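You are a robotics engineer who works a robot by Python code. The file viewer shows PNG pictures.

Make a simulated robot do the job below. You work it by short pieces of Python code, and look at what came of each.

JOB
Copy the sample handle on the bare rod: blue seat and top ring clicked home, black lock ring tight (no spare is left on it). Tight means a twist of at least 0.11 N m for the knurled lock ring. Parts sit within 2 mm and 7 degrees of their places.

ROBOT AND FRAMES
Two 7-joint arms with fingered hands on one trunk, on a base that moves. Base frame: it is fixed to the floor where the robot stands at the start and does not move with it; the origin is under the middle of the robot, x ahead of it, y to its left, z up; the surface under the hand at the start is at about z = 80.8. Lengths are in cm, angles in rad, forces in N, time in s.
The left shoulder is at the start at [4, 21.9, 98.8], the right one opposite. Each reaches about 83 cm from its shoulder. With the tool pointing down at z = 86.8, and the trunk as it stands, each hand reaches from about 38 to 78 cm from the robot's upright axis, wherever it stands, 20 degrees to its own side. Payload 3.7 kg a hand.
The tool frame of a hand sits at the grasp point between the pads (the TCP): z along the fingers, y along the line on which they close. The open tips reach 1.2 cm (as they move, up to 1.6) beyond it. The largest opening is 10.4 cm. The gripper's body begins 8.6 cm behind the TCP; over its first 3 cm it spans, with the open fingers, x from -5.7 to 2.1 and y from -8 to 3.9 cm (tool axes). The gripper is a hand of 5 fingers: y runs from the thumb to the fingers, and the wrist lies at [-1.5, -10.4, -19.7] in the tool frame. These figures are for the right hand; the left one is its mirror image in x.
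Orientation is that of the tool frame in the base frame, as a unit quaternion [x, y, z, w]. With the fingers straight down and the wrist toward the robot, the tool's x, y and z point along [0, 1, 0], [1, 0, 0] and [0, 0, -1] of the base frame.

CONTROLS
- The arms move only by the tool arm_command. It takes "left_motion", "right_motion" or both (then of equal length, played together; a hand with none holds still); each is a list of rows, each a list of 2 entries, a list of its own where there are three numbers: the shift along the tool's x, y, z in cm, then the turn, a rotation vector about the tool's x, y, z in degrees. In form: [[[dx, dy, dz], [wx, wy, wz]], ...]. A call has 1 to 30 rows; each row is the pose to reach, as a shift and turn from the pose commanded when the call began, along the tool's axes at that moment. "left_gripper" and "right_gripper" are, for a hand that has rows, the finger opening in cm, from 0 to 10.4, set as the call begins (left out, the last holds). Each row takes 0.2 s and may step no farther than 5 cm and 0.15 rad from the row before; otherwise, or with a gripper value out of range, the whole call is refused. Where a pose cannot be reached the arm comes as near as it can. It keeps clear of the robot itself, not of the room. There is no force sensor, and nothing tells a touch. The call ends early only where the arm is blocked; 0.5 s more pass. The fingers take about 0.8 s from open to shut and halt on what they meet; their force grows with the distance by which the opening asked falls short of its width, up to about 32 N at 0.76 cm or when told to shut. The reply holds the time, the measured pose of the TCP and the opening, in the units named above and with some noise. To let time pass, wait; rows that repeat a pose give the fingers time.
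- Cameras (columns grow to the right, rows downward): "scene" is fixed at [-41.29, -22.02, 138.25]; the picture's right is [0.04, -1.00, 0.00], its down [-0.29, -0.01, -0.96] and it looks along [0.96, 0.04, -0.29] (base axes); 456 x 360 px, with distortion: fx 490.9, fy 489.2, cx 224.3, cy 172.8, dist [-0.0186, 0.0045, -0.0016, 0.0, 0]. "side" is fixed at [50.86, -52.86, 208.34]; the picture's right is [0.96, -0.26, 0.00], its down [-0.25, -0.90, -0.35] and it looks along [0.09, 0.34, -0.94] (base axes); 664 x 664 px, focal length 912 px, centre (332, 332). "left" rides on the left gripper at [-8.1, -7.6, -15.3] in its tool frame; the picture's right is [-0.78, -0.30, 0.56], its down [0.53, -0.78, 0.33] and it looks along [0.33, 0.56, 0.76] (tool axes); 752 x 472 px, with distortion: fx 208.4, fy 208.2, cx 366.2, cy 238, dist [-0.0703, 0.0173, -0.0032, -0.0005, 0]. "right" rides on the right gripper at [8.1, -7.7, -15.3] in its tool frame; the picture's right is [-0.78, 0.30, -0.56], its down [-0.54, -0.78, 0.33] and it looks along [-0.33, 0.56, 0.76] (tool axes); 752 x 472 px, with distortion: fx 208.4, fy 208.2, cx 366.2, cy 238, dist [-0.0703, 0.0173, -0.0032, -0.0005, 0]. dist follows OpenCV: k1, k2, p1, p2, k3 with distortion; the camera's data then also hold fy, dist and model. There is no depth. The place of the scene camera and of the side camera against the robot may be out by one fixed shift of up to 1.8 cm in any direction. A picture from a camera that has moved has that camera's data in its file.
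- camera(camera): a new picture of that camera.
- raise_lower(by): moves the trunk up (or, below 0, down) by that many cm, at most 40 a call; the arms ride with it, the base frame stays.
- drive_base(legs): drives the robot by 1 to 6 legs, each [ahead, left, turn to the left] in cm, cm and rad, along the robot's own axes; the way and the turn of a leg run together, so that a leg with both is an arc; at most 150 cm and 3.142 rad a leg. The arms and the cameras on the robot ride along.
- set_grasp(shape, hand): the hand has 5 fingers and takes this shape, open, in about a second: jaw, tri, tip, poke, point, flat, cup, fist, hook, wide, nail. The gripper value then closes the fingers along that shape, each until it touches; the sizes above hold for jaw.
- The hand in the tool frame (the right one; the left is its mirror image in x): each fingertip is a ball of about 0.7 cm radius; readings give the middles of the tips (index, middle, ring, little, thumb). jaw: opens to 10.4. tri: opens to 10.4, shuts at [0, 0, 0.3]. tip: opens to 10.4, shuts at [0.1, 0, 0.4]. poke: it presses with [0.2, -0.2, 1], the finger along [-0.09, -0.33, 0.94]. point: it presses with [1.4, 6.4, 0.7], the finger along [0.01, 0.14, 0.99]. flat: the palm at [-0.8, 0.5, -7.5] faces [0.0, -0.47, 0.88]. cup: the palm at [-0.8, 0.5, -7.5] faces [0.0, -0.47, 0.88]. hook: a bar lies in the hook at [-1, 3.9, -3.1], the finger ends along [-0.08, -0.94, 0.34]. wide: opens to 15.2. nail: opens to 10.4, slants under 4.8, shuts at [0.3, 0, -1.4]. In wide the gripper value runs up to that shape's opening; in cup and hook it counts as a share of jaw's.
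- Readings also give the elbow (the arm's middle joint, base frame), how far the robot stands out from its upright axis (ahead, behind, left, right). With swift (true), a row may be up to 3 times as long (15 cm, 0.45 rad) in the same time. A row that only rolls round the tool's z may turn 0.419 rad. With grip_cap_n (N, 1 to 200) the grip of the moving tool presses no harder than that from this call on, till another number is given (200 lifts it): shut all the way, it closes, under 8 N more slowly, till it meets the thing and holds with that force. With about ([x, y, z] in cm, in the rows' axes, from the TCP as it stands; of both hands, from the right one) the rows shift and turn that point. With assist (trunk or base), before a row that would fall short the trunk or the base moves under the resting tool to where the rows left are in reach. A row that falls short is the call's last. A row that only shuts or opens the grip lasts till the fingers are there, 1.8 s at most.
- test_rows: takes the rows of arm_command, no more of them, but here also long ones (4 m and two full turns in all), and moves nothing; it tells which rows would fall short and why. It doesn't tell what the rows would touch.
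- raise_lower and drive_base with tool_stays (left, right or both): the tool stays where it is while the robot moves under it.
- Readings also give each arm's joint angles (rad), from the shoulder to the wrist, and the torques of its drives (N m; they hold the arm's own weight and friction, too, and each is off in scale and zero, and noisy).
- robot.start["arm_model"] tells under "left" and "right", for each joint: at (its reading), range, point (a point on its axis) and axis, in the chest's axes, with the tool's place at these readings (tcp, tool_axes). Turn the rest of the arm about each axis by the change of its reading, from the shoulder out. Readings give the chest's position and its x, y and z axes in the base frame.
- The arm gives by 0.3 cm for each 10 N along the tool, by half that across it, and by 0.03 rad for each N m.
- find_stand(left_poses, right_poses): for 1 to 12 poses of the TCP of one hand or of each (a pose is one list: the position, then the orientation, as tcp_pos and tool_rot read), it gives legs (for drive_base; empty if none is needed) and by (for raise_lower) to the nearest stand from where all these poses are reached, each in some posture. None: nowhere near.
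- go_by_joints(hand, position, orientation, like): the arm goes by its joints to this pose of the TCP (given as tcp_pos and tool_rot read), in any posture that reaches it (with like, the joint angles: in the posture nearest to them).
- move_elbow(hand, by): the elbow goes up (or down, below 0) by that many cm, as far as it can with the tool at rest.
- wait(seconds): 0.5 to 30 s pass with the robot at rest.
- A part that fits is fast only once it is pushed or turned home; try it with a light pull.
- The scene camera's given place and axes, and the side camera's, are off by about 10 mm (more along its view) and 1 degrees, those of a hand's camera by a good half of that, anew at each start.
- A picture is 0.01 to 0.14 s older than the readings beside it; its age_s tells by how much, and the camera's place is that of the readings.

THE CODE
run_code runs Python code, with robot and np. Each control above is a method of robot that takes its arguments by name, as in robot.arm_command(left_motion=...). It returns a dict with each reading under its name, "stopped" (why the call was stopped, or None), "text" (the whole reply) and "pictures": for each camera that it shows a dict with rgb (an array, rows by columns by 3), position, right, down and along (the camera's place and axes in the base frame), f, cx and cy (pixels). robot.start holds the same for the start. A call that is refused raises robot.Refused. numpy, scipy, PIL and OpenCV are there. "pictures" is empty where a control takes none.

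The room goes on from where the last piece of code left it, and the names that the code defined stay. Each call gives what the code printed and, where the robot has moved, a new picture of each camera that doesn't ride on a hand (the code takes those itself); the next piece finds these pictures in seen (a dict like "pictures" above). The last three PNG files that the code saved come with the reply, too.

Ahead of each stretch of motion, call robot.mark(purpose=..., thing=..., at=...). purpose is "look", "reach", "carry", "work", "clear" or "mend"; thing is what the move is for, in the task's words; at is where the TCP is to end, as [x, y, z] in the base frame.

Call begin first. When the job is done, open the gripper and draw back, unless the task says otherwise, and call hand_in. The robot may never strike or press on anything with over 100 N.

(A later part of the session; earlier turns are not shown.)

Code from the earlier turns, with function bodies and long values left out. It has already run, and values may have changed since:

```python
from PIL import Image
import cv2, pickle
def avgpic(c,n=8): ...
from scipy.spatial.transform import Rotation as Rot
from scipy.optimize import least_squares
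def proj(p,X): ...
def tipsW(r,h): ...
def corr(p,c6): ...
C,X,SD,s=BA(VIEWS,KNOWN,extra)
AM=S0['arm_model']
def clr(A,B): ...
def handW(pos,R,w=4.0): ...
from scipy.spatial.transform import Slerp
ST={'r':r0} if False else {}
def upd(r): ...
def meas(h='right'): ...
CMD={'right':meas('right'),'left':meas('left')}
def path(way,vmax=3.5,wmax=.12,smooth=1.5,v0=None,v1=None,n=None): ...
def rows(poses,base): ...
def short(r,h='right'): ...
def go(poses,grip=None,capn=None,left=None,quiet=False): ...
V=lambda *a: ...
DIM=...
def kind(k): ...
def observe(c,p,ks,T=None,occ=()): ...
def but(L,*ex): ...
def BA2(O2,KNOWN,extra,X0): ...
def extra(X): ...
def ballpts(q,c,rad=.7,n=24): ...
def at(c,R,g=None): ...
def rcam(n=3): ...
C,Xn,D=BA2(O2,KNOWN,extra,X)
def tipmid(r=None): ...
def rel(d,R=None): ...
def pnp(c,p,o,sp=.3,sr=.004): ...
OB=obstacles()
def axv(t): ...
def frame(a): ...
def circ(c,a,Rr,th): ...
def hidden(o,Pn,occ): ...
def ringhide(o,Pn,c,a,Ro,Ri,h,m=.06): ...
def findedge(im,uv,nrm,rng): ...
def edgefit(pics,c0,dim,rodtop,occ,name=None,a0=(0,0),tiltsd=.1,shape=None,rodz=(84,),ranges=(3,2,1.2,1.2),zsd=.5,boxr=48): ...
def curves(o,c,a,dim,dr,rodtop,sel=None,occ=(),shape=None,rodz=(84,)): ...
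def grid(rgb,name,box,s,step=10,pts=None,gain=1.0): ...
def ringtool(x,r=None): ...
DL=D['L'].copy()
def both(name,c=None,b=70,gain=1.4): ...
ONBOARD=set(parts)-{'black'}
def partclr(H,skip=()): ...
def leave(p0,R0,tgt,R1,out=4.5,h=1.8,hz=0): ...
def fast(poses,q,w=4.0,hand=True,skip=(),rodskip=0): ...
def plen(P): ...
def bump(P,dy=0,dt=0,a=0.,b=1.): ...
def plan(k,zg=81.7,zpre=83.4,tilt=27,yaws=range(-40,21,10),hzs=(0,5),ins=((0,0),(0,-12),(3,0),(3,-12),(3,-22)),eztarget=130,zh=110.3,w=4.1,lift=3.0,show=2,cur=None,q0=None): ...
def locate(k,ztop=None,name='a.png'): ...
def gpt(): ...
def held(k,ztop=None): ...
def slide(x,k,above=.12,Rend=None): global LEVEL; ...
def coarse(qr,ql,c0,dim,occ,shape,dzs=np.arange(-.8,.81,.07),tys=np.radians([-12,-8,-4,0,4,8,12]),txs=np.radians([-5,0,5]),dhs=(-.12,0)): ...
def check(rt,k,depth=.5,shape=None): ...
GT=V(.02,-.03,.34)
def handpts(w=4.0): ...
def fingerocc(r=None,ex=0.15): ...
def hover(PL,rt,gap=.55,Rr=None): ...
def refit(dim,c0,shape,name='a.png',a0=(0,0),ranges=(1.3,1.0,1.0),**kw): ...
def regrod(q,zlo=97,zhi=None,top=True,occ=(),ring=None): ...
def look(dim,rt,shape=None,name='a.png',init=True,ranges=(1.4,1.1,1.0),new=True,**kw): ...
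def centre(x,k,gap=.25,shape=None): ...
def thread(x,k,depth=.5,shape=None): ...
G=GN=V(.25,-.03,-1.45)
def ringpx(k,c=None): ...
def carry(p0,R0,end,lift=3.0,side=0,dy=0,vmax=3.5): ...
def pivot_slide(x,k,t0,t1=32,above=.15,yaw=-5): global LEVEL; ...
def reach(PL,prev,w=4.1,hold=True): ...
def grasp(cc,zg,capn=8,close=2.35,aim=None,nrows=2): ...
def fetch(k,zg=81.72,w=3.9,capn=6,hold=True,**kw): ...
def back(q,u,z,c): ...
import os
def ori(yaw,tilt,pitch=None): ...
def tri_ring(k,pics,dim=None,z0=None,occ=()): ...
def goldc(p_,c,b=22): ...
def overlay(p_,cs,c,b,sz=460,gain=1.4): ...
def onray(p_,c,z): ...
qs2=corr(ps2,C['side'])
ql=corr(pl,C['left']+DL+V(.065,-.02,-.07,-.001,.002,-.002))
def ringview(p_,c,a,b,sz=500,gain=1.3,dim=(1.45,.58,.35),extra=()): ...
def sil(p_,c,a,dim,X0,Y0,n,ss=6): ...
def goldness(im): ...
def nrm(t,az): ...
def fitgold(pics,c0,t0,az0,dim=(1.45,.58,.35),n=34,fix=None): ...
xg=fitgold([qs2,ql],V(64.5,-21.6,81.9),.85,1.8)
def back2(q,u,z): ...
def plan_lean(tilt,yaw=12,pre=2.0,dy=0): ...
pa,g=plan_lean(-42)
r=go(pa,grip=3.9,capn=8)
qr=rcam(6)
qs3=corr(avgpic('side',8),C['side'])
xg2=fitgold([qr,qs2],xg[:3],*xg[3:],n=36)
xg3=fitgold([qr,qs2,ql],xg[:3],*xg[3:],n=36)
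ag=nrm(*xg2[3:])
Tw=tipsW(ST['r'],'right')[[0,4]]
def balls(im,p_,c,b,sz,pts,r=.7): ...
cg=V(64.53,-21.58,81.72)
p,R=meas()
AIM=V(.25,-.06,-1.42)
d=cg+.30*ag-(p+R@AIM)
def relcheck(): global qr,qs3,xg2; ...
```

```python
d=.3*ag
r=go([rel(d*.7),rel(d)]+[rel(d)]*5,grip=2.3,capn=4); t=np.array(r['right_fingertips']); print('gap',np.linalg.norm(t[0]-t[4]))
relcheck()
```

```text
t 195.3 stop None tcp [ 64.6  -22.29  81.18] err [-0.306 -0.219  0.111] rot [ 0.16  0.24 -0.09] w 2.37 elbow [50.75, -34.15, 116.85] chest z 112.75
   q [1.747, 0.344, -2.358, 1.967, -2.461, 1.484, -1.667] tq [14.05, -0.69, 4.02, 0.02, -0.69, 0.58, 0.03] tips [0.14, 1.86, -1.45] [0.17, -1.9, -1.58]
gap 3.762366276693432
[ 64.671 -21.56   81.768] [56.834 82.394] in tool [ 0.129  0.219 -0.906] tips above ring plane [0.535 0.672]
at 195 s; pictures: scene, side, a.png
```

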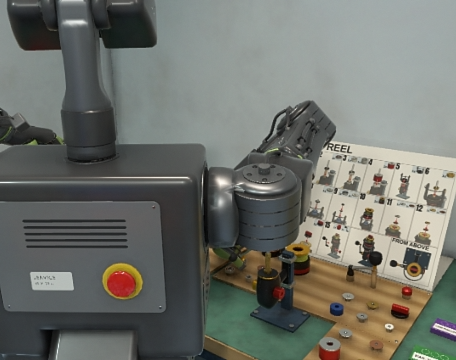

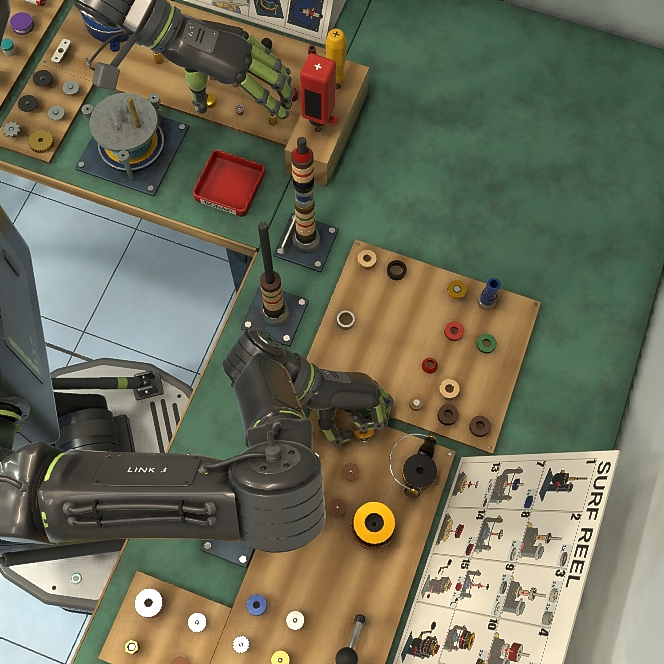

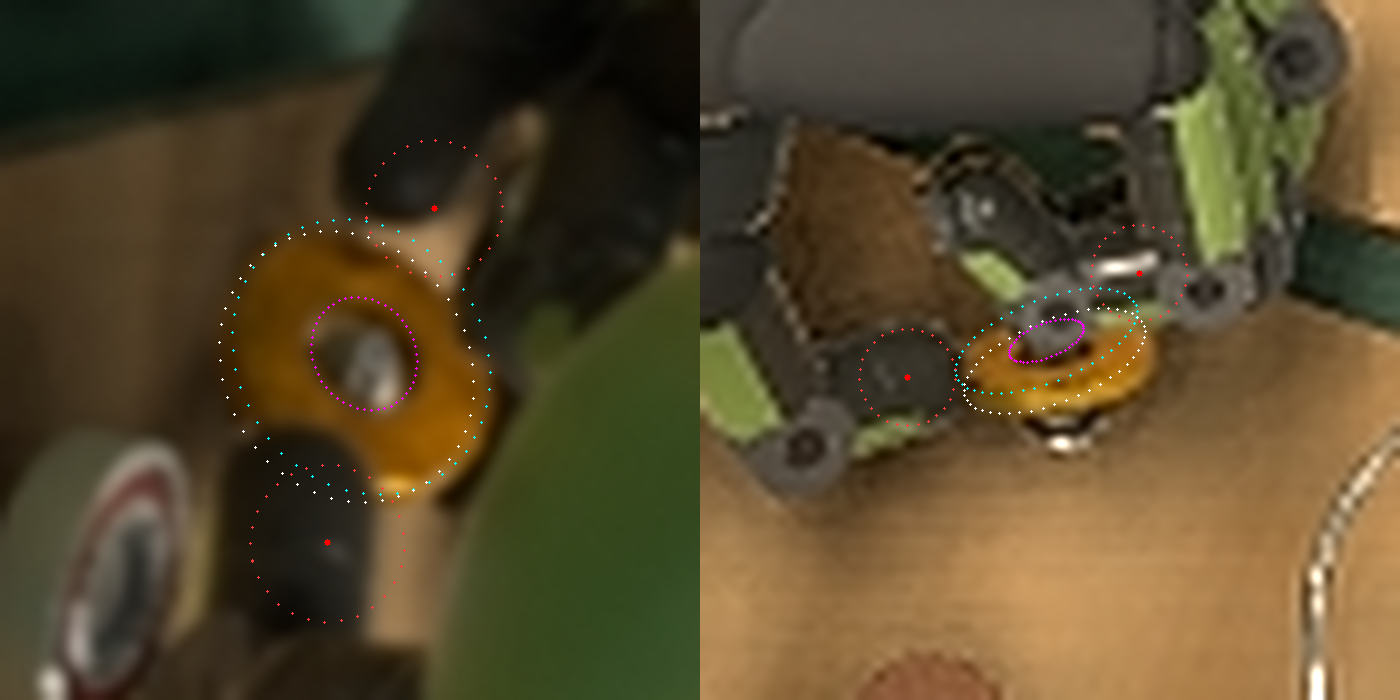

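```python
p0,R0=CMD['right']; back_=-R0[:,2]*3.6+[0,0,1.6]
robot.mark(purpose='mend',thing='gold ring',at=np.round(p0+back_,1).tolist())
r=go([CMD['right']]+path([CMD['right'],rel(back_)],vmax=2),grip=3.9,capn=8)
qr=rcam(6); qs3=corr(avgpic('side',8),C['side'])
xg2=fitgold([qr,qs3],cg,*xg[3:],n=36); print(xg2[:3],np.degrees(xg2[3:])); ag=nrm(*xg2[3:])
Image.fromarray(np.concatenate([ringview(qr,xg2[:3],ag,24,600),ringview(qs3,xg2[:3],ag,20,600)],1)).save('a.png')
```

```text
t 196.9 stop None tcp [ 64.24 -19.7   85.41] err [-0.165  0.014  0.066] rot [ 0.04  0.34 -0.04] w 3.99 elbow [50.4, -33.31, 119.42] chest z 112.75
   q [1.831, 0.314, -2.279, 2.012, -2.344, 1.538, -1.707] tq [13.38, -1.09, 4.21, -0.25, -0.6, 0.59, 0.06] tips [0.04, 2.66, -1.4] [0.08, -2.78, -1.52]
[ 64.564 -21.805  81.87 ] [53.9   87.805]
at 197 s; pictures: scene, side, a.png
```

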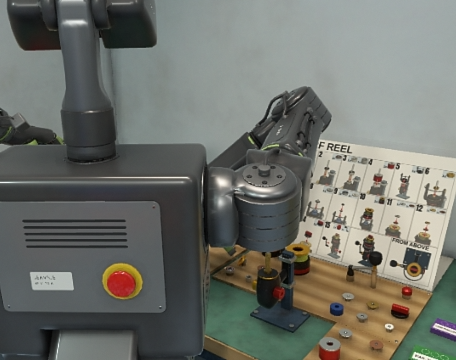

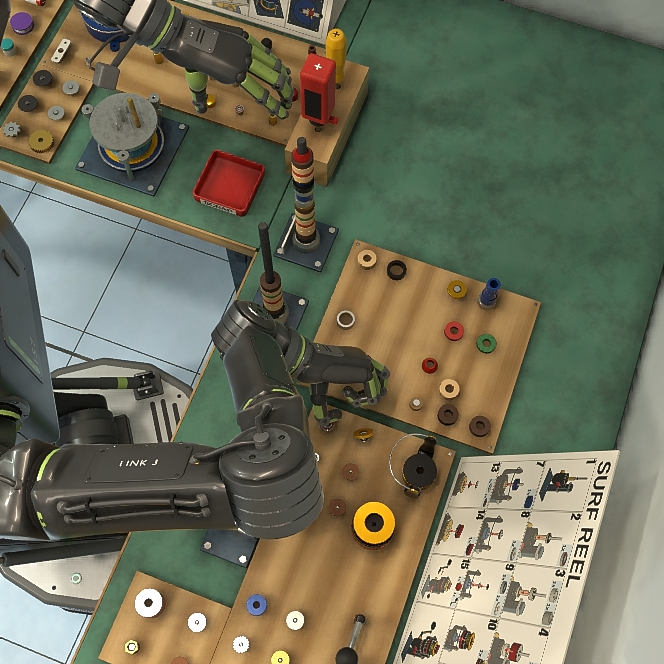

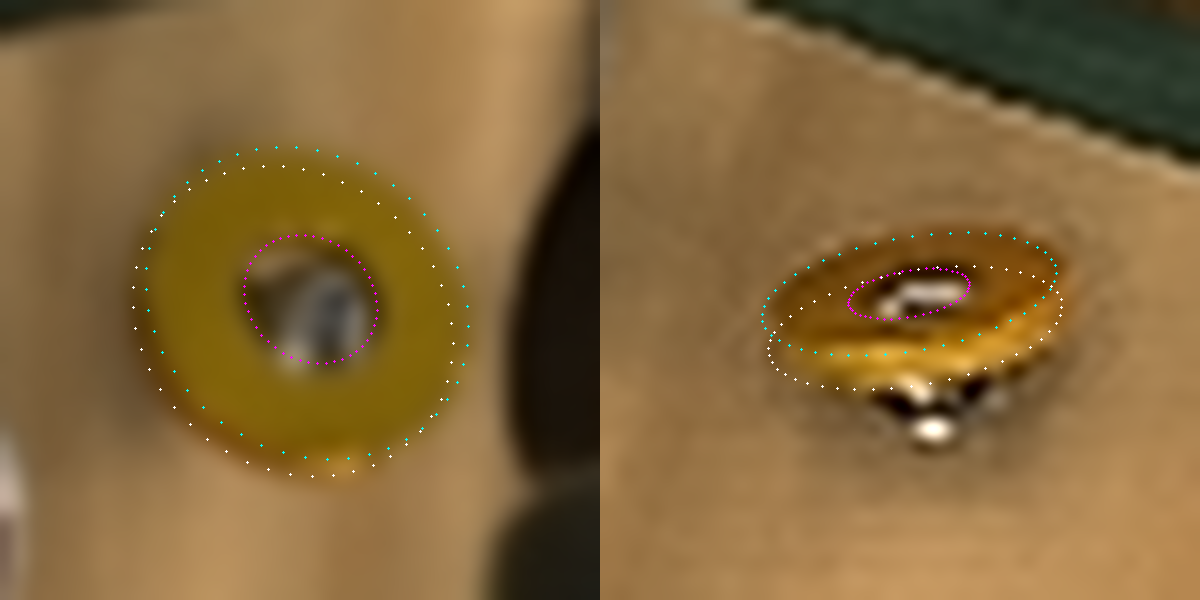

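```python
SHAPE='tip'; G=GT; cg=V(64.58,-21.78,81.80); ag=nrm(np.radians(54),np.radians(88)); X['gold2']=cg.copy()
q0=np.array(ST['r']['right_joint angles'])
print(AM['right']['range'] if 'right' in AM else AM.keys())
for yaw in (-2,2,6):
  for tilt in (-48,-43,-38):
    R1=ori(yaw,tilt,1.6); g=at(cg-.45*ag,R1); pa=path([CMD['right'],(g[0]-R1[:,2]*2.2,R1),g])
    q1,a=fast(pa,q0,3.9,skip=('gold2','bear2')); H=handW(*g,3.9)
    print(yaw,tilt,a,np.round(q1,2),'rotor %.1f'%clr(H,OB['rotor']),'rod %.1f'%clr(H,OB['rod']),'tips z',np.round((g[0]+R1@G)[2],2))
print(OB['rod'][::4])
```

```text
[[-1.15192, 2.96706], [-0.40143, 2.56563], [-2.56563, 2.56563], [0.03491, 2.51327], [-2.86234, 2.86234], [-2.00713, 2.00713], [-3.00197, 3.00197]]
-2 -48 {'arm': 2.2, 'rod': -0.1, 'hand': 2.5, 'part': 0.28, 'mg': 0.25, 'q6': 1.56, 'er': 0.0, 'ez': 115.3} [ 1.69  0.2  -2.31  1.79 -2.26  1.68 -1.61] rotor 2.5 rod 1.1 tips z 81.54
-2 -43 {'arm': 3.5, 'rod': 0.5, 'hand': 2.2, 'part': 0.43, 'mg': 0.27, 'q6': 1.55, 'er': 0.0, 'ez': 115.8} [ 1.71  0.26 -2.29  1.84 -2.28  1.63 -1.59] rotor 2.2 rod 1.6 tips z 81.54
-2 -38 {'arm': 5.0, 'rod': 1.2, 'hand': 1.8, 'part': 0.55, 'mg': 0.29, 'q6': 1.54, 'er': 0.0, 'ez': 116.2} [ 1.72  0.32 -2.27  1.88 -2.31  1.57 -1.57] rotor 1.8 rod 2.2 tips z 81.54
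2 -48 {'arm': 3.4, 'rod': 1.0, 'hand': 2.6, 'part': 0.3, 'mg': 0.23, 'q6': 1.56, 'er': 0.0, 'ez': 115.6} [ 1.7   0.22 -2.33  1.84 -2.31  1.65 -1.62] rotor 2.6 rod 2.0 tips z 81.54
2 -43 {'arm': 4.5, 'rod': 1.4, 'hand': 2.2, 'part': 0.5, 'mg': 0.25, 'q6': 1.55, 'er': 0.0, 'ez': 116.1} [ 1.72  0.28 -2.31  1.88 -2.33  1.6  -1.6 ] rotor 2.2 rod 2.5 tips z 81.54
2 -38 {'arm': 5.9, 'rod': 2.1, 'hand': 1.8, 'part': 0.67, 'mg': 0.27, 'q6': 1.54, 'er': 0.0, 'ez': 116.5} [ 1.73  0.34 -2.29  1.92 -2.36  1.54 -1.58] rotor 1.8 rod 3.1 tips z 81.54
6 -48 {'arm': 4.4, 'rod': 2.2, 'hand': 2.8, 'part': 0.36, 'mg': 0.21, 'q6': 1.56, 'er': 0.0, 'ez': 116.0} [ 1.72  0.23 -2.35  1.88 -2.37  1.63 -1.63] rotor 2.8 rod 3.1 tips z 81.54
6 -43 {'arm': 5.6, 'rod': 2.7, 'hand': 2.3, 'part': 0.57, 'mg': 0.23, 'q6': 1.55, 'er': 0.0, 'ez': 116.5} [ 1.73  0.3  -2.33  1.92 -2.39  1.57 -1.62] rotor 2.3 rod 3.5 tips z 81.54
6 -38 {'arm': 6.4, 'rod': 3.2, 'hand': 1.9, 'part': 0.79, 'mg': 0.25, 'q6': 1.51, 'er': 0.0, 'ez': 116.8} [ 1.75  0.36 -2.31  1.96 -2.41  1.51 -1.6 ] rotor 1.9 rod 4.1 tips z 81.54
[[ 56.872  -0.179  81.      0.56 ]
 [ 56.872  -0.179  84.927   0.56 ]
 [ 56.872  -0.179  88.854   0.56 ]
 [ 56.872  -0.179  92.781   0.56 ]
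 [ 56.872  -0.179  96.707   0.56 ]
 [ 56.872  -0.179 100.634   0.56 ]
 [ 56.872  -0.179 104.561   0.56 ]
 [ 56.872  -0.179 108.488   0.56 ]]
at 197 s; pictures: none, as the robot has not moved
```

```python
R1=ori(2,-39,1.6); err=V(-.18,-.1,.08); g=at(cg-.42*ag+[0,0,.05]-err,R1,V(.06,-.08,.35))
m=lambda t:Slerp([0,1],Rot.from_matrix([CMD['right'][1],R1]))(t).as_matrix()
pa=path([CMD['right'],(g[0]-R1[:,2]*1.5+[0,0,.2],m(.85)),g],vmax=1.0,v0=.3,v1=.25,smooth=.4)
q1,a=fast(pa,q0,3.9,skip=('gold2','bear2')); print(len(pa),a,[np.round((p+R@G)[2],2) for p,R in pa])
robot.mark(purpose='mend',thing='gold ring',at=np.round(g[0],1).tolist())
r=upd(robot.set_grasp(shape='tip',hand='right')); short(r)
r=go([CMD['right']]*2+pa,grip=3.7,capn=8)
qs2=qs3; xg=xg2.copy()
relcheck()
```

```text
5 {'arm': 5.9, 'rod': 2.2, 'hand': 1.8, 'part': 0.7, 'mg': 0.27, 'q6': 1.54, 'er': 0.0, 'ez': 116.4} [np.float64(84.48), np.float64(83.67), np.float64(82.87), np.float64(82.09), np.float64(81.56)]
t 197.8 stop None tcp [ 64.24 -19.72  85.42] err [-0.165 -0.006  0.076] rot [ 0.16  0.24 -0.09] w 9.55 elbow [50.4, -33.31, 119.42] chest z 112.75
   q [1.831, 0.316, -2.279, 2.014, -2.344, 1.538, -1.705] tq [14.2, -0.23, 4.27, 0.35, -0.6, 0.53, 0.02] tips [-0.08, 5.27, 0.32] [0.12, -5.83, 0.13]
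t 201.2 stop None tcp [ 64.69 -21.9   82.04] err [-0.123 -0.056  0.205] rot [-0.03  0.33  0.25] w 3.68 elbow [50.92, -33.71, 116.92] chest z 112.75
   q [1.738, 0.33, -2.293, 1.915, -2.346, 1.552, -1.595] tq [13.77, -0.36, 4.04, 0.74, -0.37, 0.43, 0.03] tips [0.01, 2.56, 0.4] [0.03, -2.62, 0.33]
[ 64.646 -21.767  81.896] [56.144 86.462] in tool [ 0.194 -0.041  0.026] tips above ring plane [-0.218 -0.523]
at 201 s; pictures: scene, side, a.png
```

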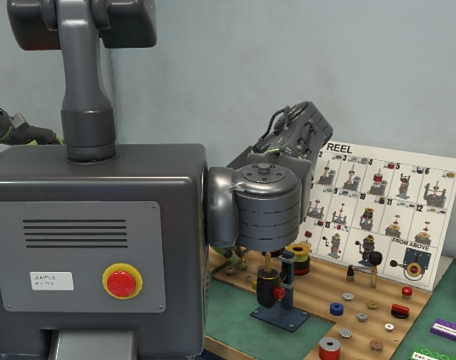

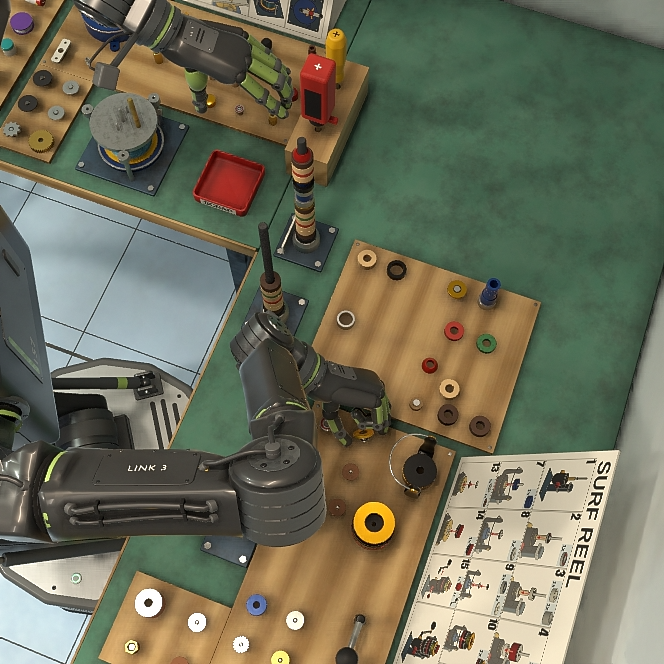

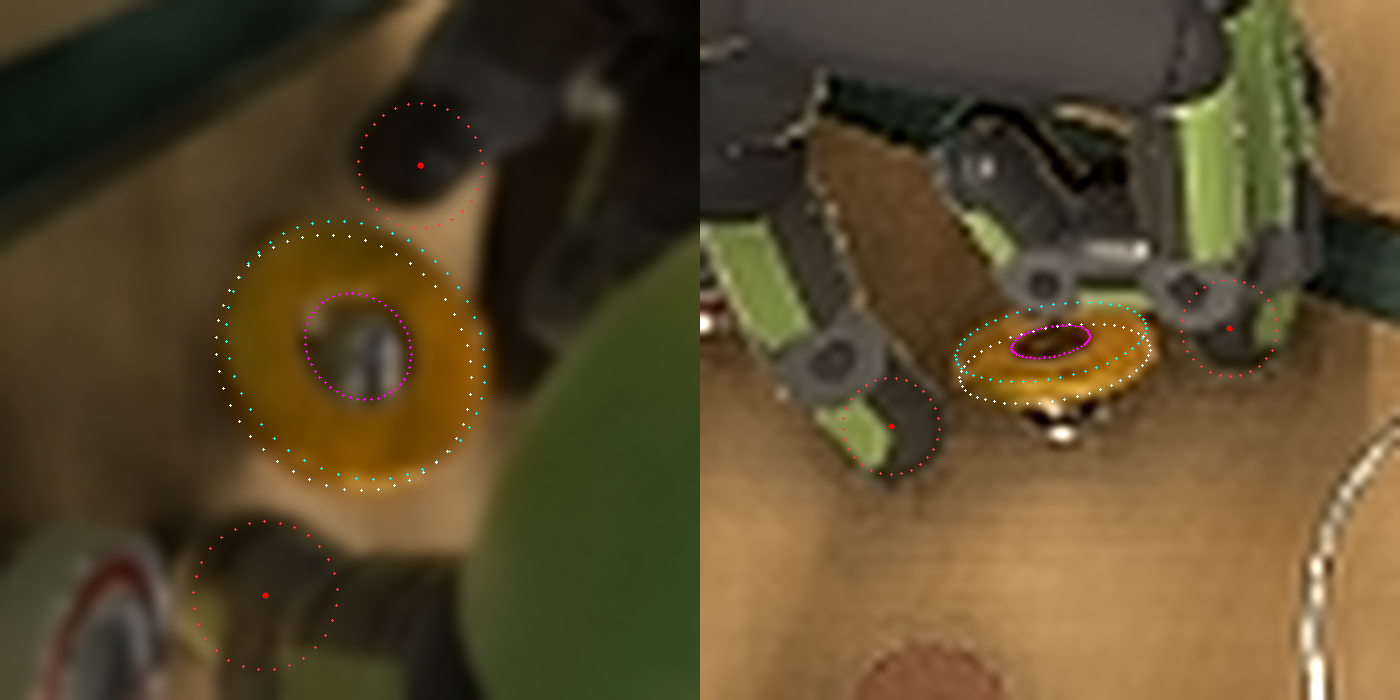

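```python
p0,R0=CMD['right']; gp=p0+R0@G; R2=Rot.from_euler('z',-4.5,degrees=True).as_matrix()@R0
g=at(gp-.2*ag+.06*R0[:,0],R2); go([g,g],quiet=True); relcheck(); os.replace('a.png','b.png')
r=go([g]*6,grip=2.5,capn=3); t=np.array(r['right_fingertips']); print('gap',np.linalg.norm(t[0]-t[4])); relcheck()
```

```text
[ 64.558 -21.788  81.918] [55.6   85.698] in tool [ 0.248 -0.015 -0.174] tips above ring plane [-0.586 -0.694]
t 203.6 stop None tcp [ 64.55 -22.13  81.92] err [-0.273 -0.17   0.24 ] rot [-0.07 -0.01  0.14] w 2.54 elbow [50.97, -33.05, 116.12] chest z 112.75
   q [1.721, 0.312, -2.276, 1.873, -2.299, 1.592, -1.566] tq [13.27, -0.67, 3.85, 0.09, -0.47, 0.21, 0.12] tips [0.15, 1.81, 0.34] [-0.22, -1.89, 0.41]
gap 3.7191127974289784
[ 64.658 -21.75   81.838] [56.491 90.985] in tool [ 0.351  0.09  -0.176] tips above ring plane [-0.531 -0.736]
at 204 s; pictures: scene, side, b.png, a.png
```

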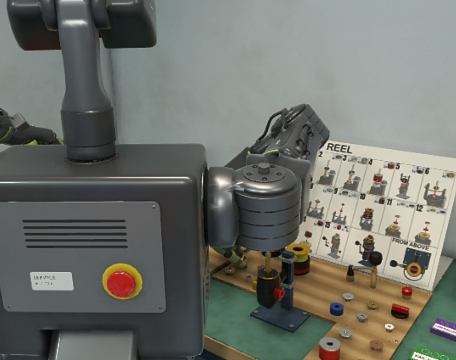

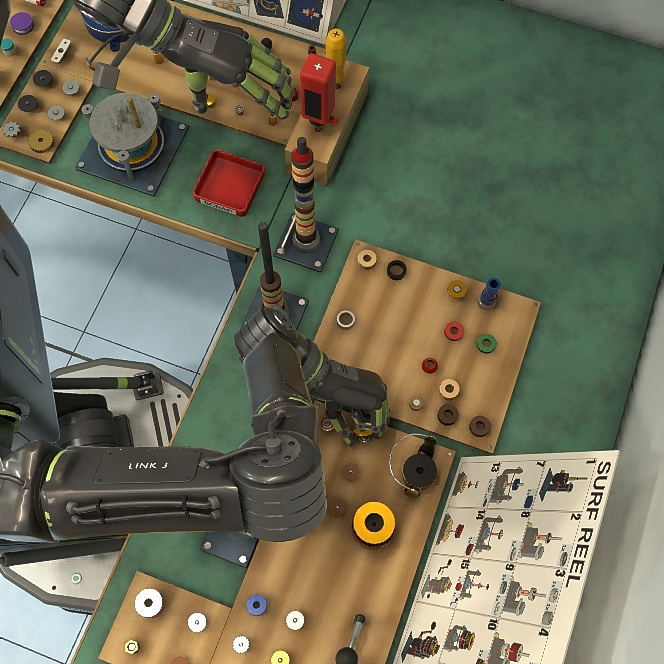

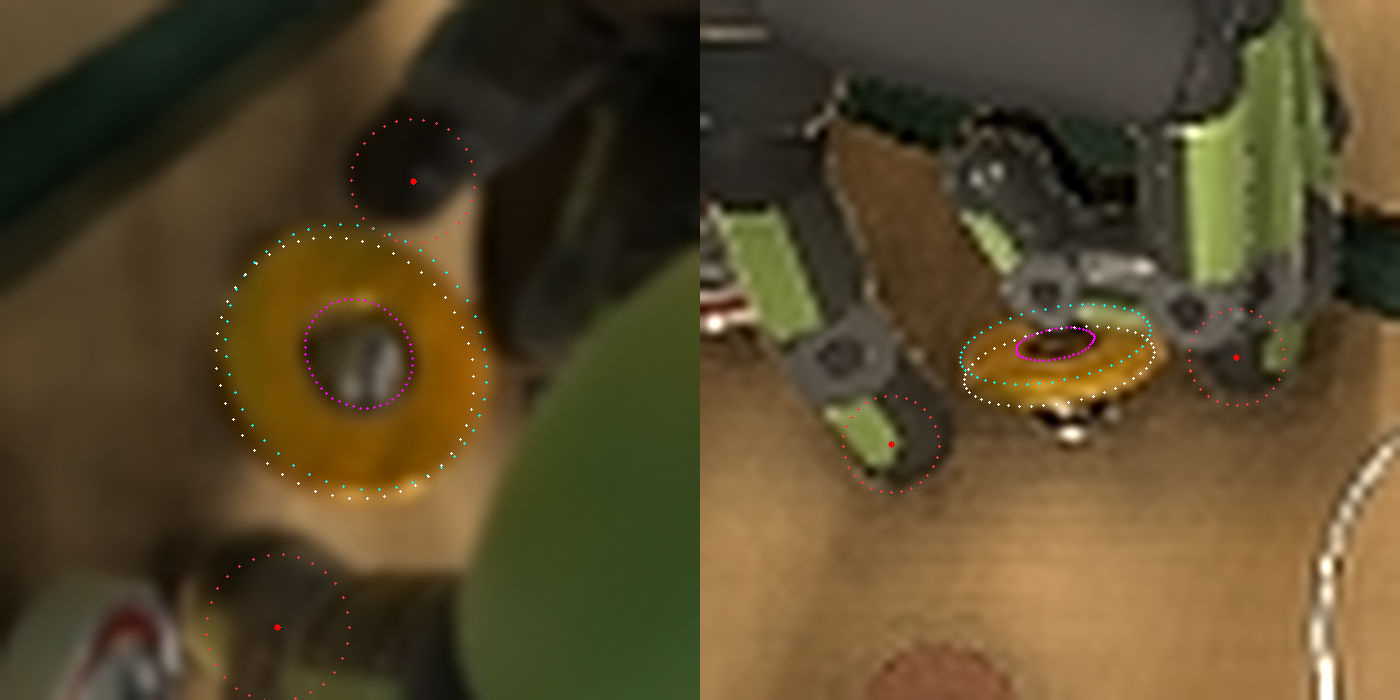

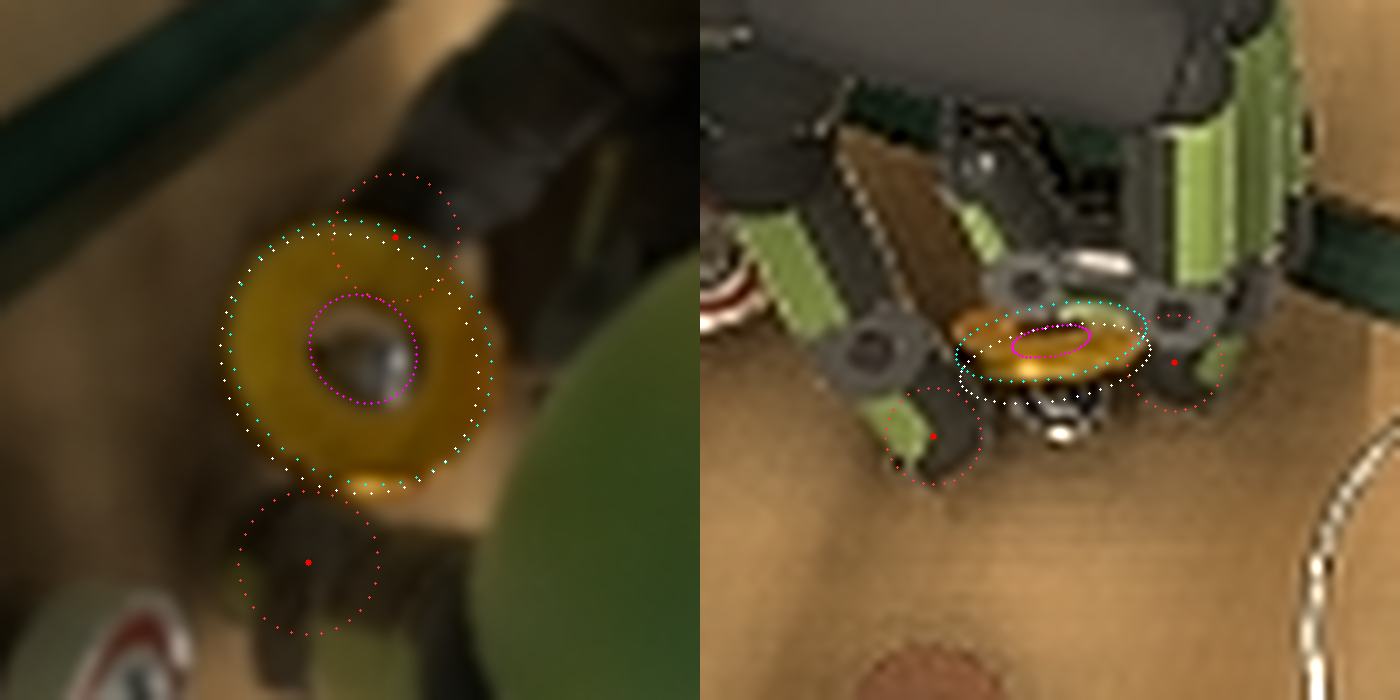

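```python
def fitgold2(pics,c0,t0,az0,occs,dim=(1.49,.61,.38),n=40,prior=None,wts=None):
    Ds=[]
    for p_,oc in zip(pics,occs):
        X0,Y0=np.round(proj(p_,c0)[0]).astype(int)-n//2; im=np.asarray(p_['rgb'][Y0:Y0+n,X0:X0+n],float); ok=np.ones((n,n),np.uint8)
        for poly in oc: cv2.fillPoly(ok,[np.round(np.array(poly)-[X0,Y0]).astype(np.int32)],0)
        Ds.append((p_,X0,Y0,(im[...,0]+im[...,1])/2-im[...,2]*1.75,ok>0))
    def f(x):
        r=[]
        for p_,X0,Y0,g,ok in Ds:
            m=sil(p_,x[:3],nrm(x[3],x[4]),dim,X0,Y0,n)[ok]; A=np.c_[m,np.ones(len(m))]; co=np.linalg.lstsq(A,g[ok],rcond=None)[0]; r.append((A@co-g[ok])/abs(co[0]))
        return np.concatenate(r)
    s=least_squares(f,np.r_[c0,t0,az0],jac=lambda x:np.stack([(f(x+e*.02)-f(x-e*.02))/.04 for e in np.eye(5)],1),loss='soft_l1',f_scale=.15,max_nfev=40)
    return s.x
xa=fitgold2([qr],xg2[:3],*xg2[3:],[()]); print(xa[:3],np.degrees(xa[3:])); p,R=meas(); print(R.T@(xa[:3]-p),R.T@nrm(*xa[3:]))
xb=fitgold2([qr,qs3],xg2[:3],*xg2[3:],[(),()]); print(xb[:3],np.degrees(xb[3:])); print(R.T@(xb[:3]-p),R.T@nrm(*xb[3:]))
dm=(1.49,.61,.38)
Image.fromarray(np.concatenate([np.concatenate([ringview(qr,z[:3],nrm(*z[3:]),24,500,dim=dm),ringview(qs3,z[:3],nrm(*z[3:]),20,500,dim=dm)],1) for z in (xa,xb)],0)).save('a.png')
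```

```text
[ 64.681 -21.812  81.874] [54.046 84.61 ]
[ 0.281  0.117 -0.165] [ 0.258  0.059 -0.964]
[ 64.67  -21.78   81.877] [75.014 80.736]
[ 0.304  0.105 -0.188] [ 0.584  0.123 -0.803]
at 204 s; pictures: a.png
```

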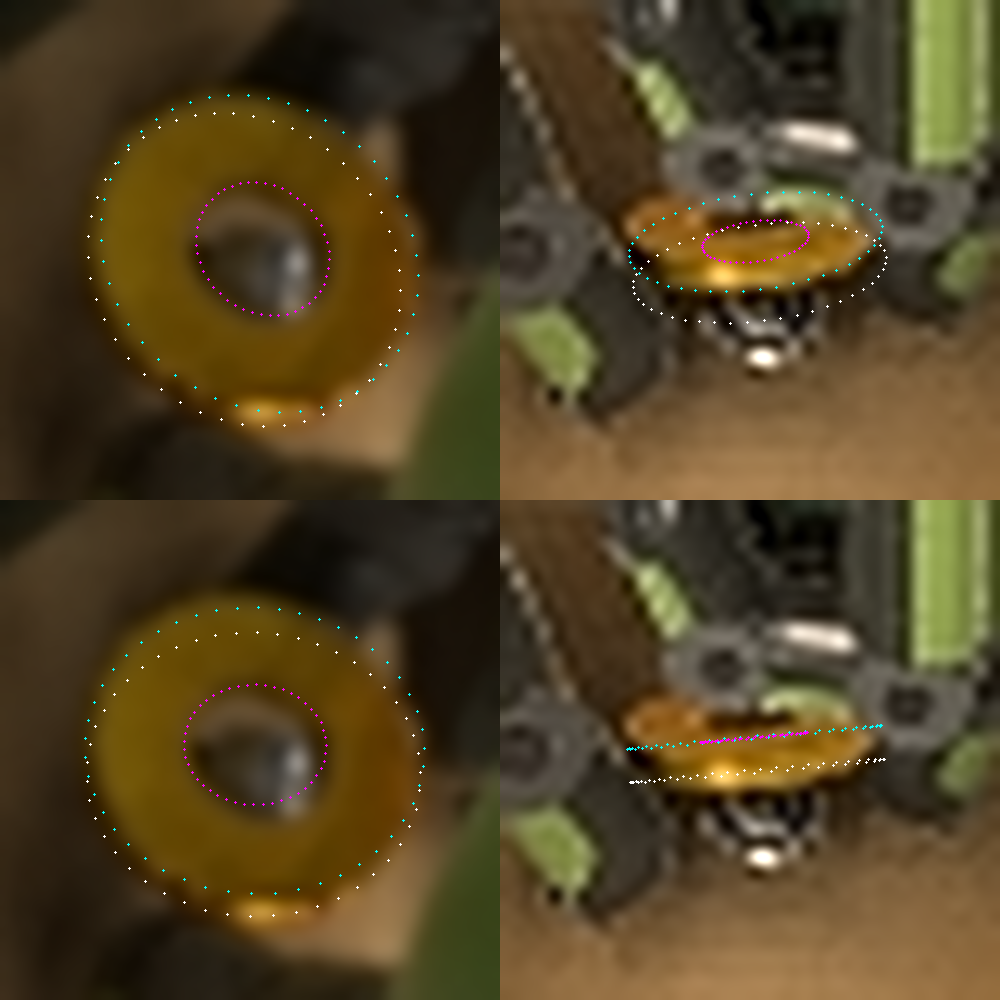

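```python
p0,R0=CMD['right']; rt=V(.25,0,-.45); c0=p0+R0@rt
R1=ori(-3,22,1.6); m=lambda t:Slerp([0,1],Rot.from_matrix([R0,R1]))(t).as_matrix()
ts=[0.02,.10,.23,.37,.51,.65,.78,.89,.96,1]; dy=[.1,.45,1.2,2.4,3.8,5.2,6.5,7.4,7.9,8.1]; dz=[.2,.6,1.0,1.3,1.45,1.5,1.5,1.5,1.5,1.5]
pa=[at(c0+V(y*.22,y,z),m(t),rt) for t,y,z in zip(ts,dy,dz)]
q1,a=fast(pa,np.array(ST['r']['right_joint angles']),2.3,skip=('gold2',)); print(a,[round(clr(handW(p,R,2.3),OB['rotor']),1) for p,R in pa],[round(clr(handW(p,R,2.3),OB['rod']),1) for p,R in pa])
assert a['part']>.3 and min(clr(handW(p,R,2.3),OB['rotor']) for p,R in pa)>1
robot.mark(purpose='carry',thing='gold ring',at=[56.9,-.2,93.6])
r=go(pa,grip=2.18,capn=1.5); t=np.array(r['right_fingertips']); print('gap',np.linalg.norm(t[0]-t[4])); both('a.png',b=35)
```

```text
{'arm': 5.8, 'rod': 2.1, 'hand': 1.6, 'part': -0.37, 'mg': 0.3, 'q6': 0.77, 'er': 0.0, 'ez': 111.9} [np.float64(1.7), np.float64(1.7), np.float64(1.6), np.float64(1.7), np.float64(2.0), np.float64(2.6), np.float64(3.2), np.float64(2.9), np.float64(2.8), np.float64(2.6)] [np.float64(2.1), np.float64(2.4), np.float64(3.0), np.float64(3.6), np.float64(4.2), np.float64(5.1), np.float64(6.0), np.float64(7.1), np.float64(8.0), np.float64(8.5)]
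Traceback (most recent call last):
  File "code123", line 6, in <module>
    assert a['part']>.3 and min(clr(handW(p,R,2.3),OB['rotor']) for p,R in pa)>1
           ^^^^^^^^^^^^^^^^^^^^^^^^^^^^^^^^^^^^^^^^^^^^^^^^^^^^^^^^^^^^^^^^^^^^^
AssertionError
at 204 s; pictures: none, as the robot has not moved
```

```python
def partclrs(H,skip=()):
    out={}
    for k in ONBOARD:
        if k in skip: continue
        dr=np.linalg.norm(H[:,:2]-X[k][:2],axis=1)-DIM[kind(k)][0]; dz=H[:,2]-X[k][2]-.1
        d=(np.hypot(np.maximum(dr,0),np.maximum(dz,0))-H[:,3]).min()
        if d<1.2: out[k]=round(float(d),2)
    return out
for p,R in pa: print(partclrs(handW(p,R,2.3),('gold2',)))
```

```text
{'bear1': 1.2, 'bear2': -0.37}
{'bear2': -0.33}
{'bear2': 0.07}
{'bear2': 1.06}
{}
{}
{}
{}
{}
{}
at 204 s; pictures: none, as the robot has not moved
```

```python
robot.mark(purpose='carry',thing='gold ring',at=[56.9,-.2,93.6])
r=go(pa,grip=2.18,capn=1.5); t=np.array(r['right_fingertips']); print('gap',np.linalg.norm(t[0]-t[4])); both('a.png',b=35)
```

```text
t 206.6 stop None tcp [ 66.39 -13.46  83.03] err [-0.241 -0.013  0.169] rot [-0.18 -0.18 -0.16] w 2.12 elbow [43.85, -46.11, 111.75] chest z 112.86
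   q [1.559, 0.801, -1.986, 1.991, -2.564, 0.798, -1.271] tq [12.73, -0.91, 5.97, 1.39, -0.62, -0.24, 0.01] tips [-0.03, 1.75, 0.36] [0.0, -1.89, 0.28]
gap 3.641002609172369
at 207 s; pictures: scene, side, a.png
```

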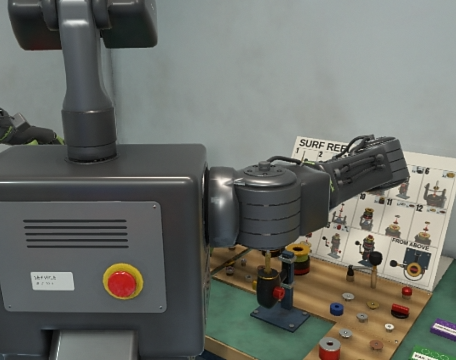

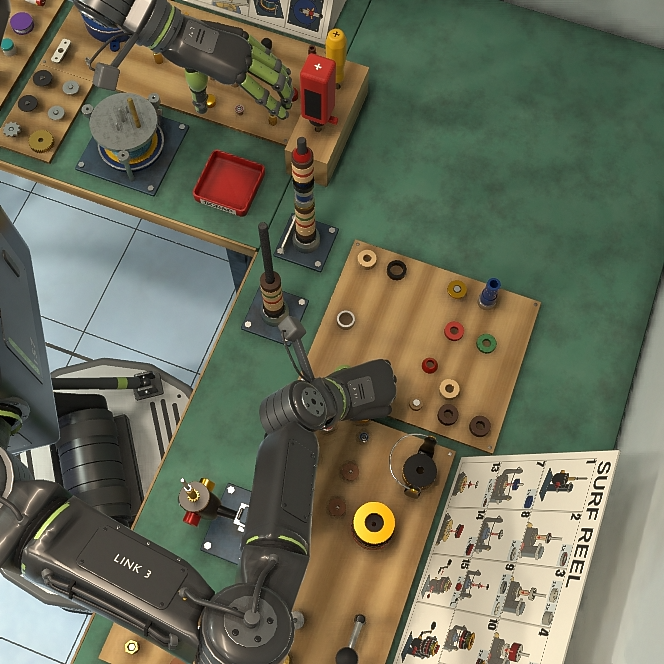

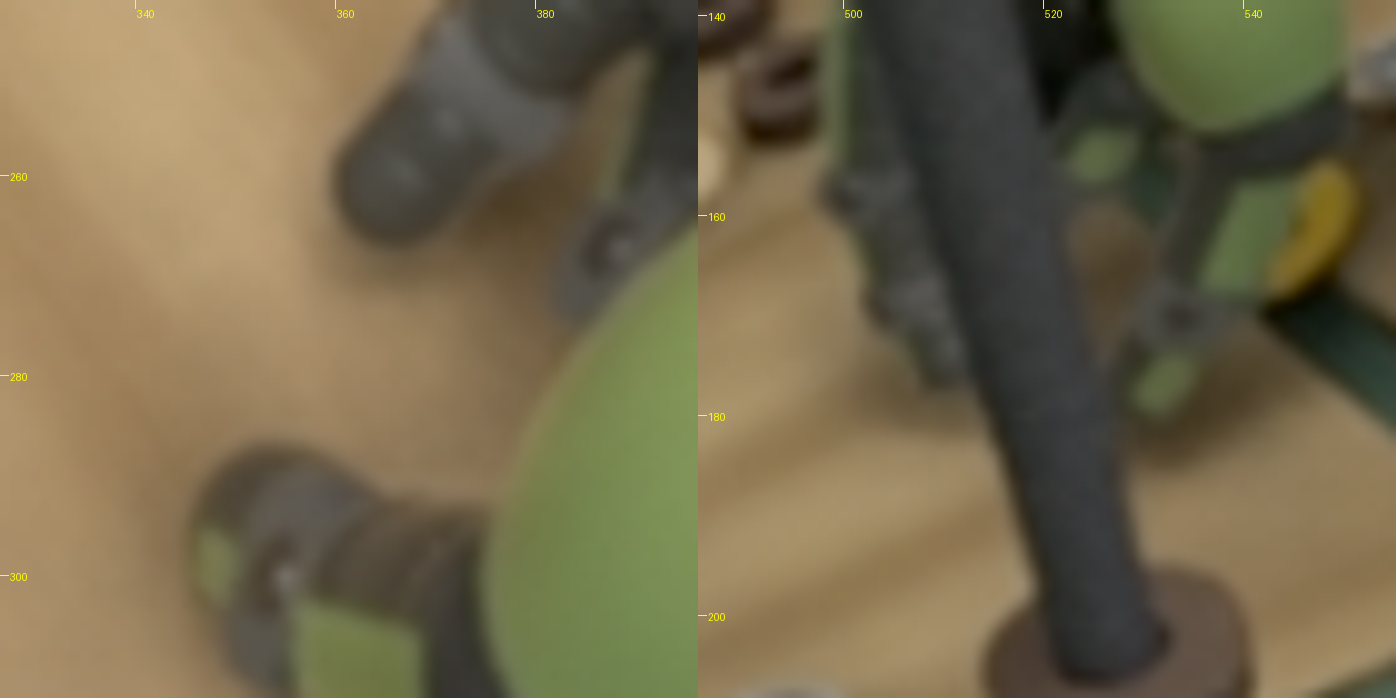

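```python
pr,pl=ST['pics']; ql=corr(avgpic('left',8),C['left']+DL+V(.065,-.02,-.07,-.001,.002,-.002)); qr=rcam(6); qs3=corr(avgpic('side',8),C['side'])
c=back2(ql,(545,161),81.1); print(c)
Image.fromarray(np.concatenate([overlay(ql,[],c,28,480,1.3),overlay(qr,[],c,45,480,1.3),overlay(qs3,[],c,40,480,1.2)],1)).save('a.png')
Image.fromarray(np.clip(qr['rgb']*1.2,0,255).astype(np.uint8)).resize((1504,944),Image.LANCZOS).save('c.png')
```

```text
[ 64.919 -18.662  81.1  ]
at 207 s; pictures: a.png, c.png
```

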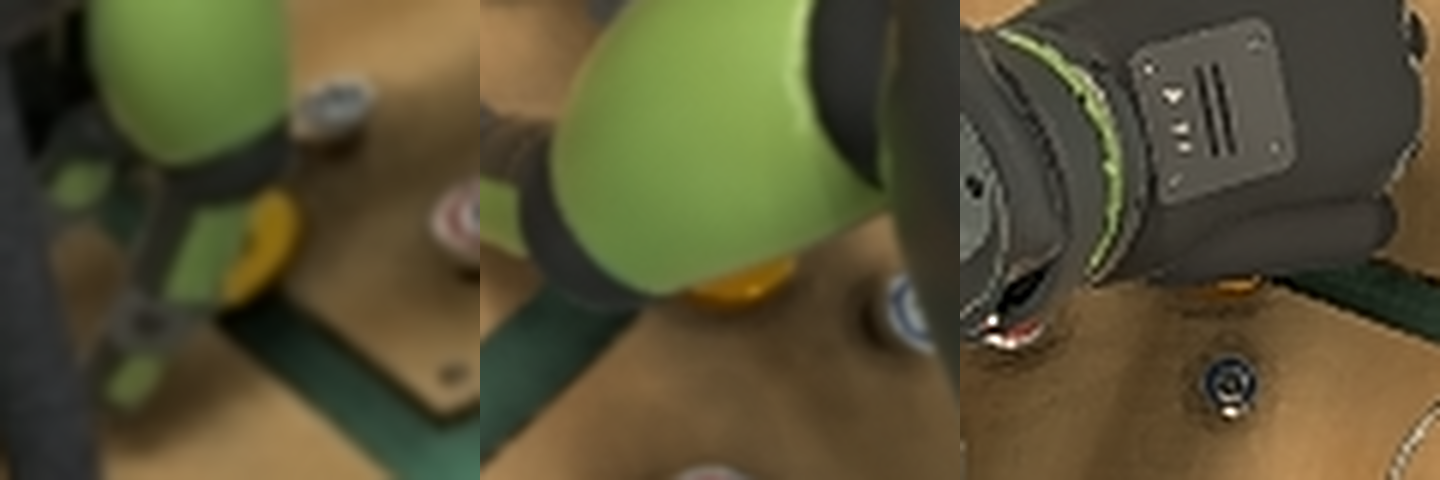

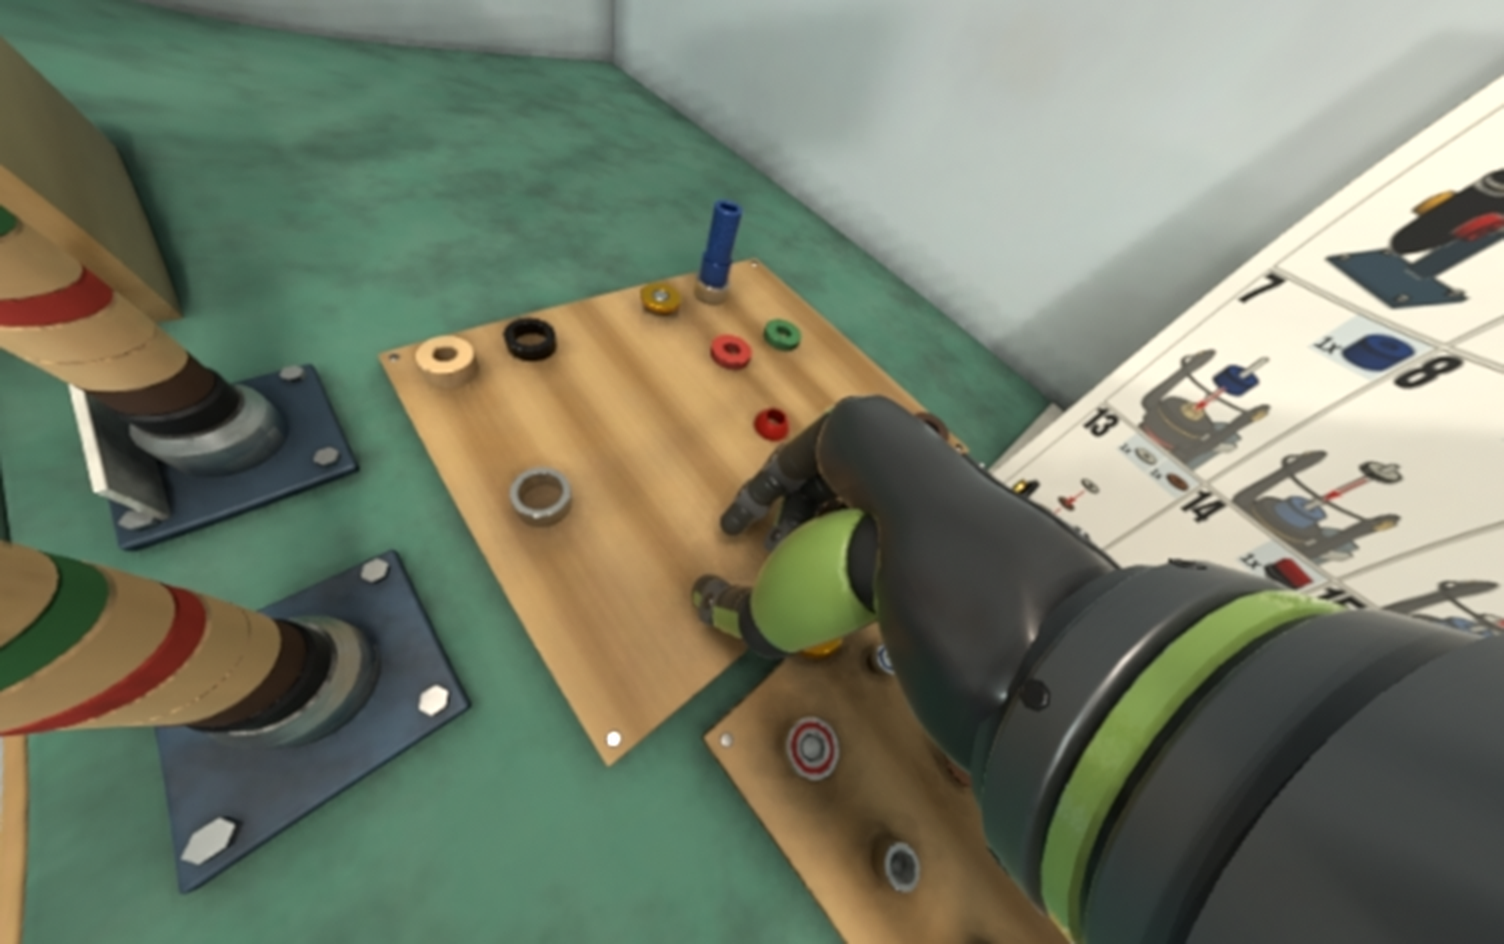

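```python
def unz(p_,c,b,sz,pts):
    u0=np.round(proj(p_,c)[0]).astype(int); return np.array(pts,float)/(sz/(2*b))-.5+(u0-b)
AR=[(ql,unz(ql,c,28,480,[(270,189),(290,200),(301,225),(295,250),(275,278),(250,296),(225,305)])),(qr,unz(qr,c,45,480,[(212,294),(235,305),(262,306),(290,296),(308,280),(314,262)])),(qs3,unz(qs3,c,40,480,[(240,290),(270,296),(290,291),(305,283)]))]
def hullpts(p_,c_,a,dim=(1.49,.61,.38)):
    th=np.linspace(0,2*np.pi,73); Ro,Ri,h=dim
    return cv2.convexHull(proj(p_,np.r_[circ(c_+a*h/2,a,Ro-.07,th),circ(c_+a*h/4,a,Ro,th),circ(c_-a*h/4,a,Ro,th),circ(c_-a*h/2,a,Ro-.07,th)]).astype(np.float32))
def f(x): return np.array([cv2.pointPolygonTest(hullpts(p_,x[:3],nrm(x[3],x[4])),(float(u[0]),float(u[1])),True) for p_,U in AR for u in U])
for t0 in (.05,.5):
    s=least_squares(f,[64.7,-18,81,t0,.95],jac=lambda x:np.stack([(f(x+e*.02)-f(x-e*.02))/.04 for e in np.eye(5)],1)); xq=s.x; print(xq[:3],np.degrees(xq[3:]),np.sqrt((s.fun**2).mean()))
nb=V(.579,.815); print('from handle board edge',(xq[:2]-X['scNR'][:2])@nb)
for u in ((353.5,368.5),(395,330)): e=back2(qr,u,80.66); print(e,(e[:2]-X['scNR'][:2])@nb)
Image.fromarray(np.concatenate([ringview(p_,xq[:3],nrm(*xq[3:]),b,460,dim=dm) for p_,b in ((ql,20),(qr,30),(qs3,24))],1)).save('a.png')
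```

```text
[ 65.252 -18.647  80.908] [ 21.142 409.155] 0.3567225762364485
[ 65.254 -18.648  80.908] [21.083 49.635] 0.3567125501831192
from handle board edge -1.890833513469439
[ 59.359 -14.973  80.66 ] -2.3088827410811326
[ 63.396 -17.892  80.66 ] -2.350954360530145
at 207 s; pictures: a.png
```

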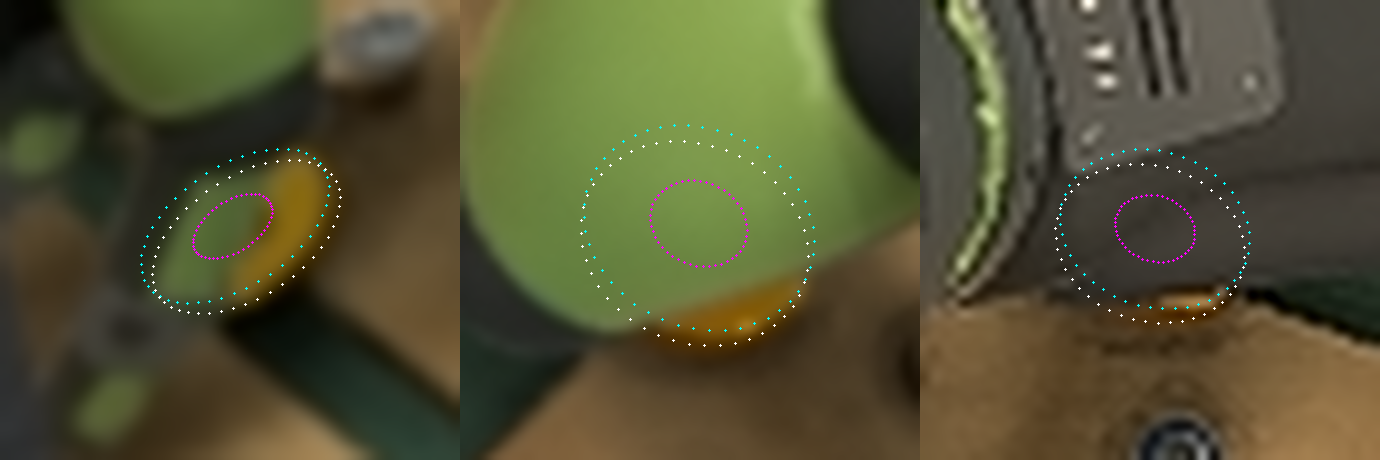

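```python
SHAPE='nail'; G=GN; cg=V(65.25,-18.65,80.75); ag=nrm(np.radians(19),np.radians(54.6)); X['gold2']=cg.copy(); DIM['gold']=(1.49,.61,.38)
R1=ori(-35.4,-14,0); AIM=V(.2,-.05,-1.42); err=V(-.18,-.1,.1)
g=at(cg+.55*ag-err,R1,AIM); pre=(g[0]-R1[:,2]*1.9,R1); cur=CMD['right']
m=lambda t:Slerp([0,1],Rot.from_matrix([cur[1],R1]))(t).as_matrix()
pa=path([cur,(cur[0]*.7+pre[0]*.3+[0,0,1.3],m(.3)),(cur[0]*.2+pre[0]*.8+[0,0,1.6],m(.8)),pre],smooth=1)
q0=np.array(ST['r']['right_joint angles']); q1,a=fast(pa+[g],q0,3.9,skip=('gold2',)); print(len(pa),a,np.round(q1,2),[round(p[2],1) for p,R in pa])
print('rotor',[round(float(clr(handW(p,R,3.9),OB['rotor'])),1) for p,R in pa+[g]],partclrs(handW(*g,3.9),('gold2',)))
```

```text
10 {'arm': 5.0, 'rod': 4.9, 'hand': 2.7, 'part': 1.18, 'mg': 0.33, 'q6': 0.82, 'er': 0.0, 'ez': 113.1} [ 1.61  0.38 -2.07  1.71 -2.11  1.56 -1.14] [np.float64(83.0), np.float64(83.2), np.float64(83.6), np.float64(83.8), np.float64(83.7), np.float64(83.6), np.float64(83.4), np.float64(82.7), np.float64(82.0), np.float64(81.7)]
rotor [2.7, 2.9, 3.3, 3.1, 3.0, 2.9, 3.0, 2.7, 2.7, 2.7, 2.8] {'bear2': 1.18}
at 207 s; pictures: none, as the robot has not moved
```

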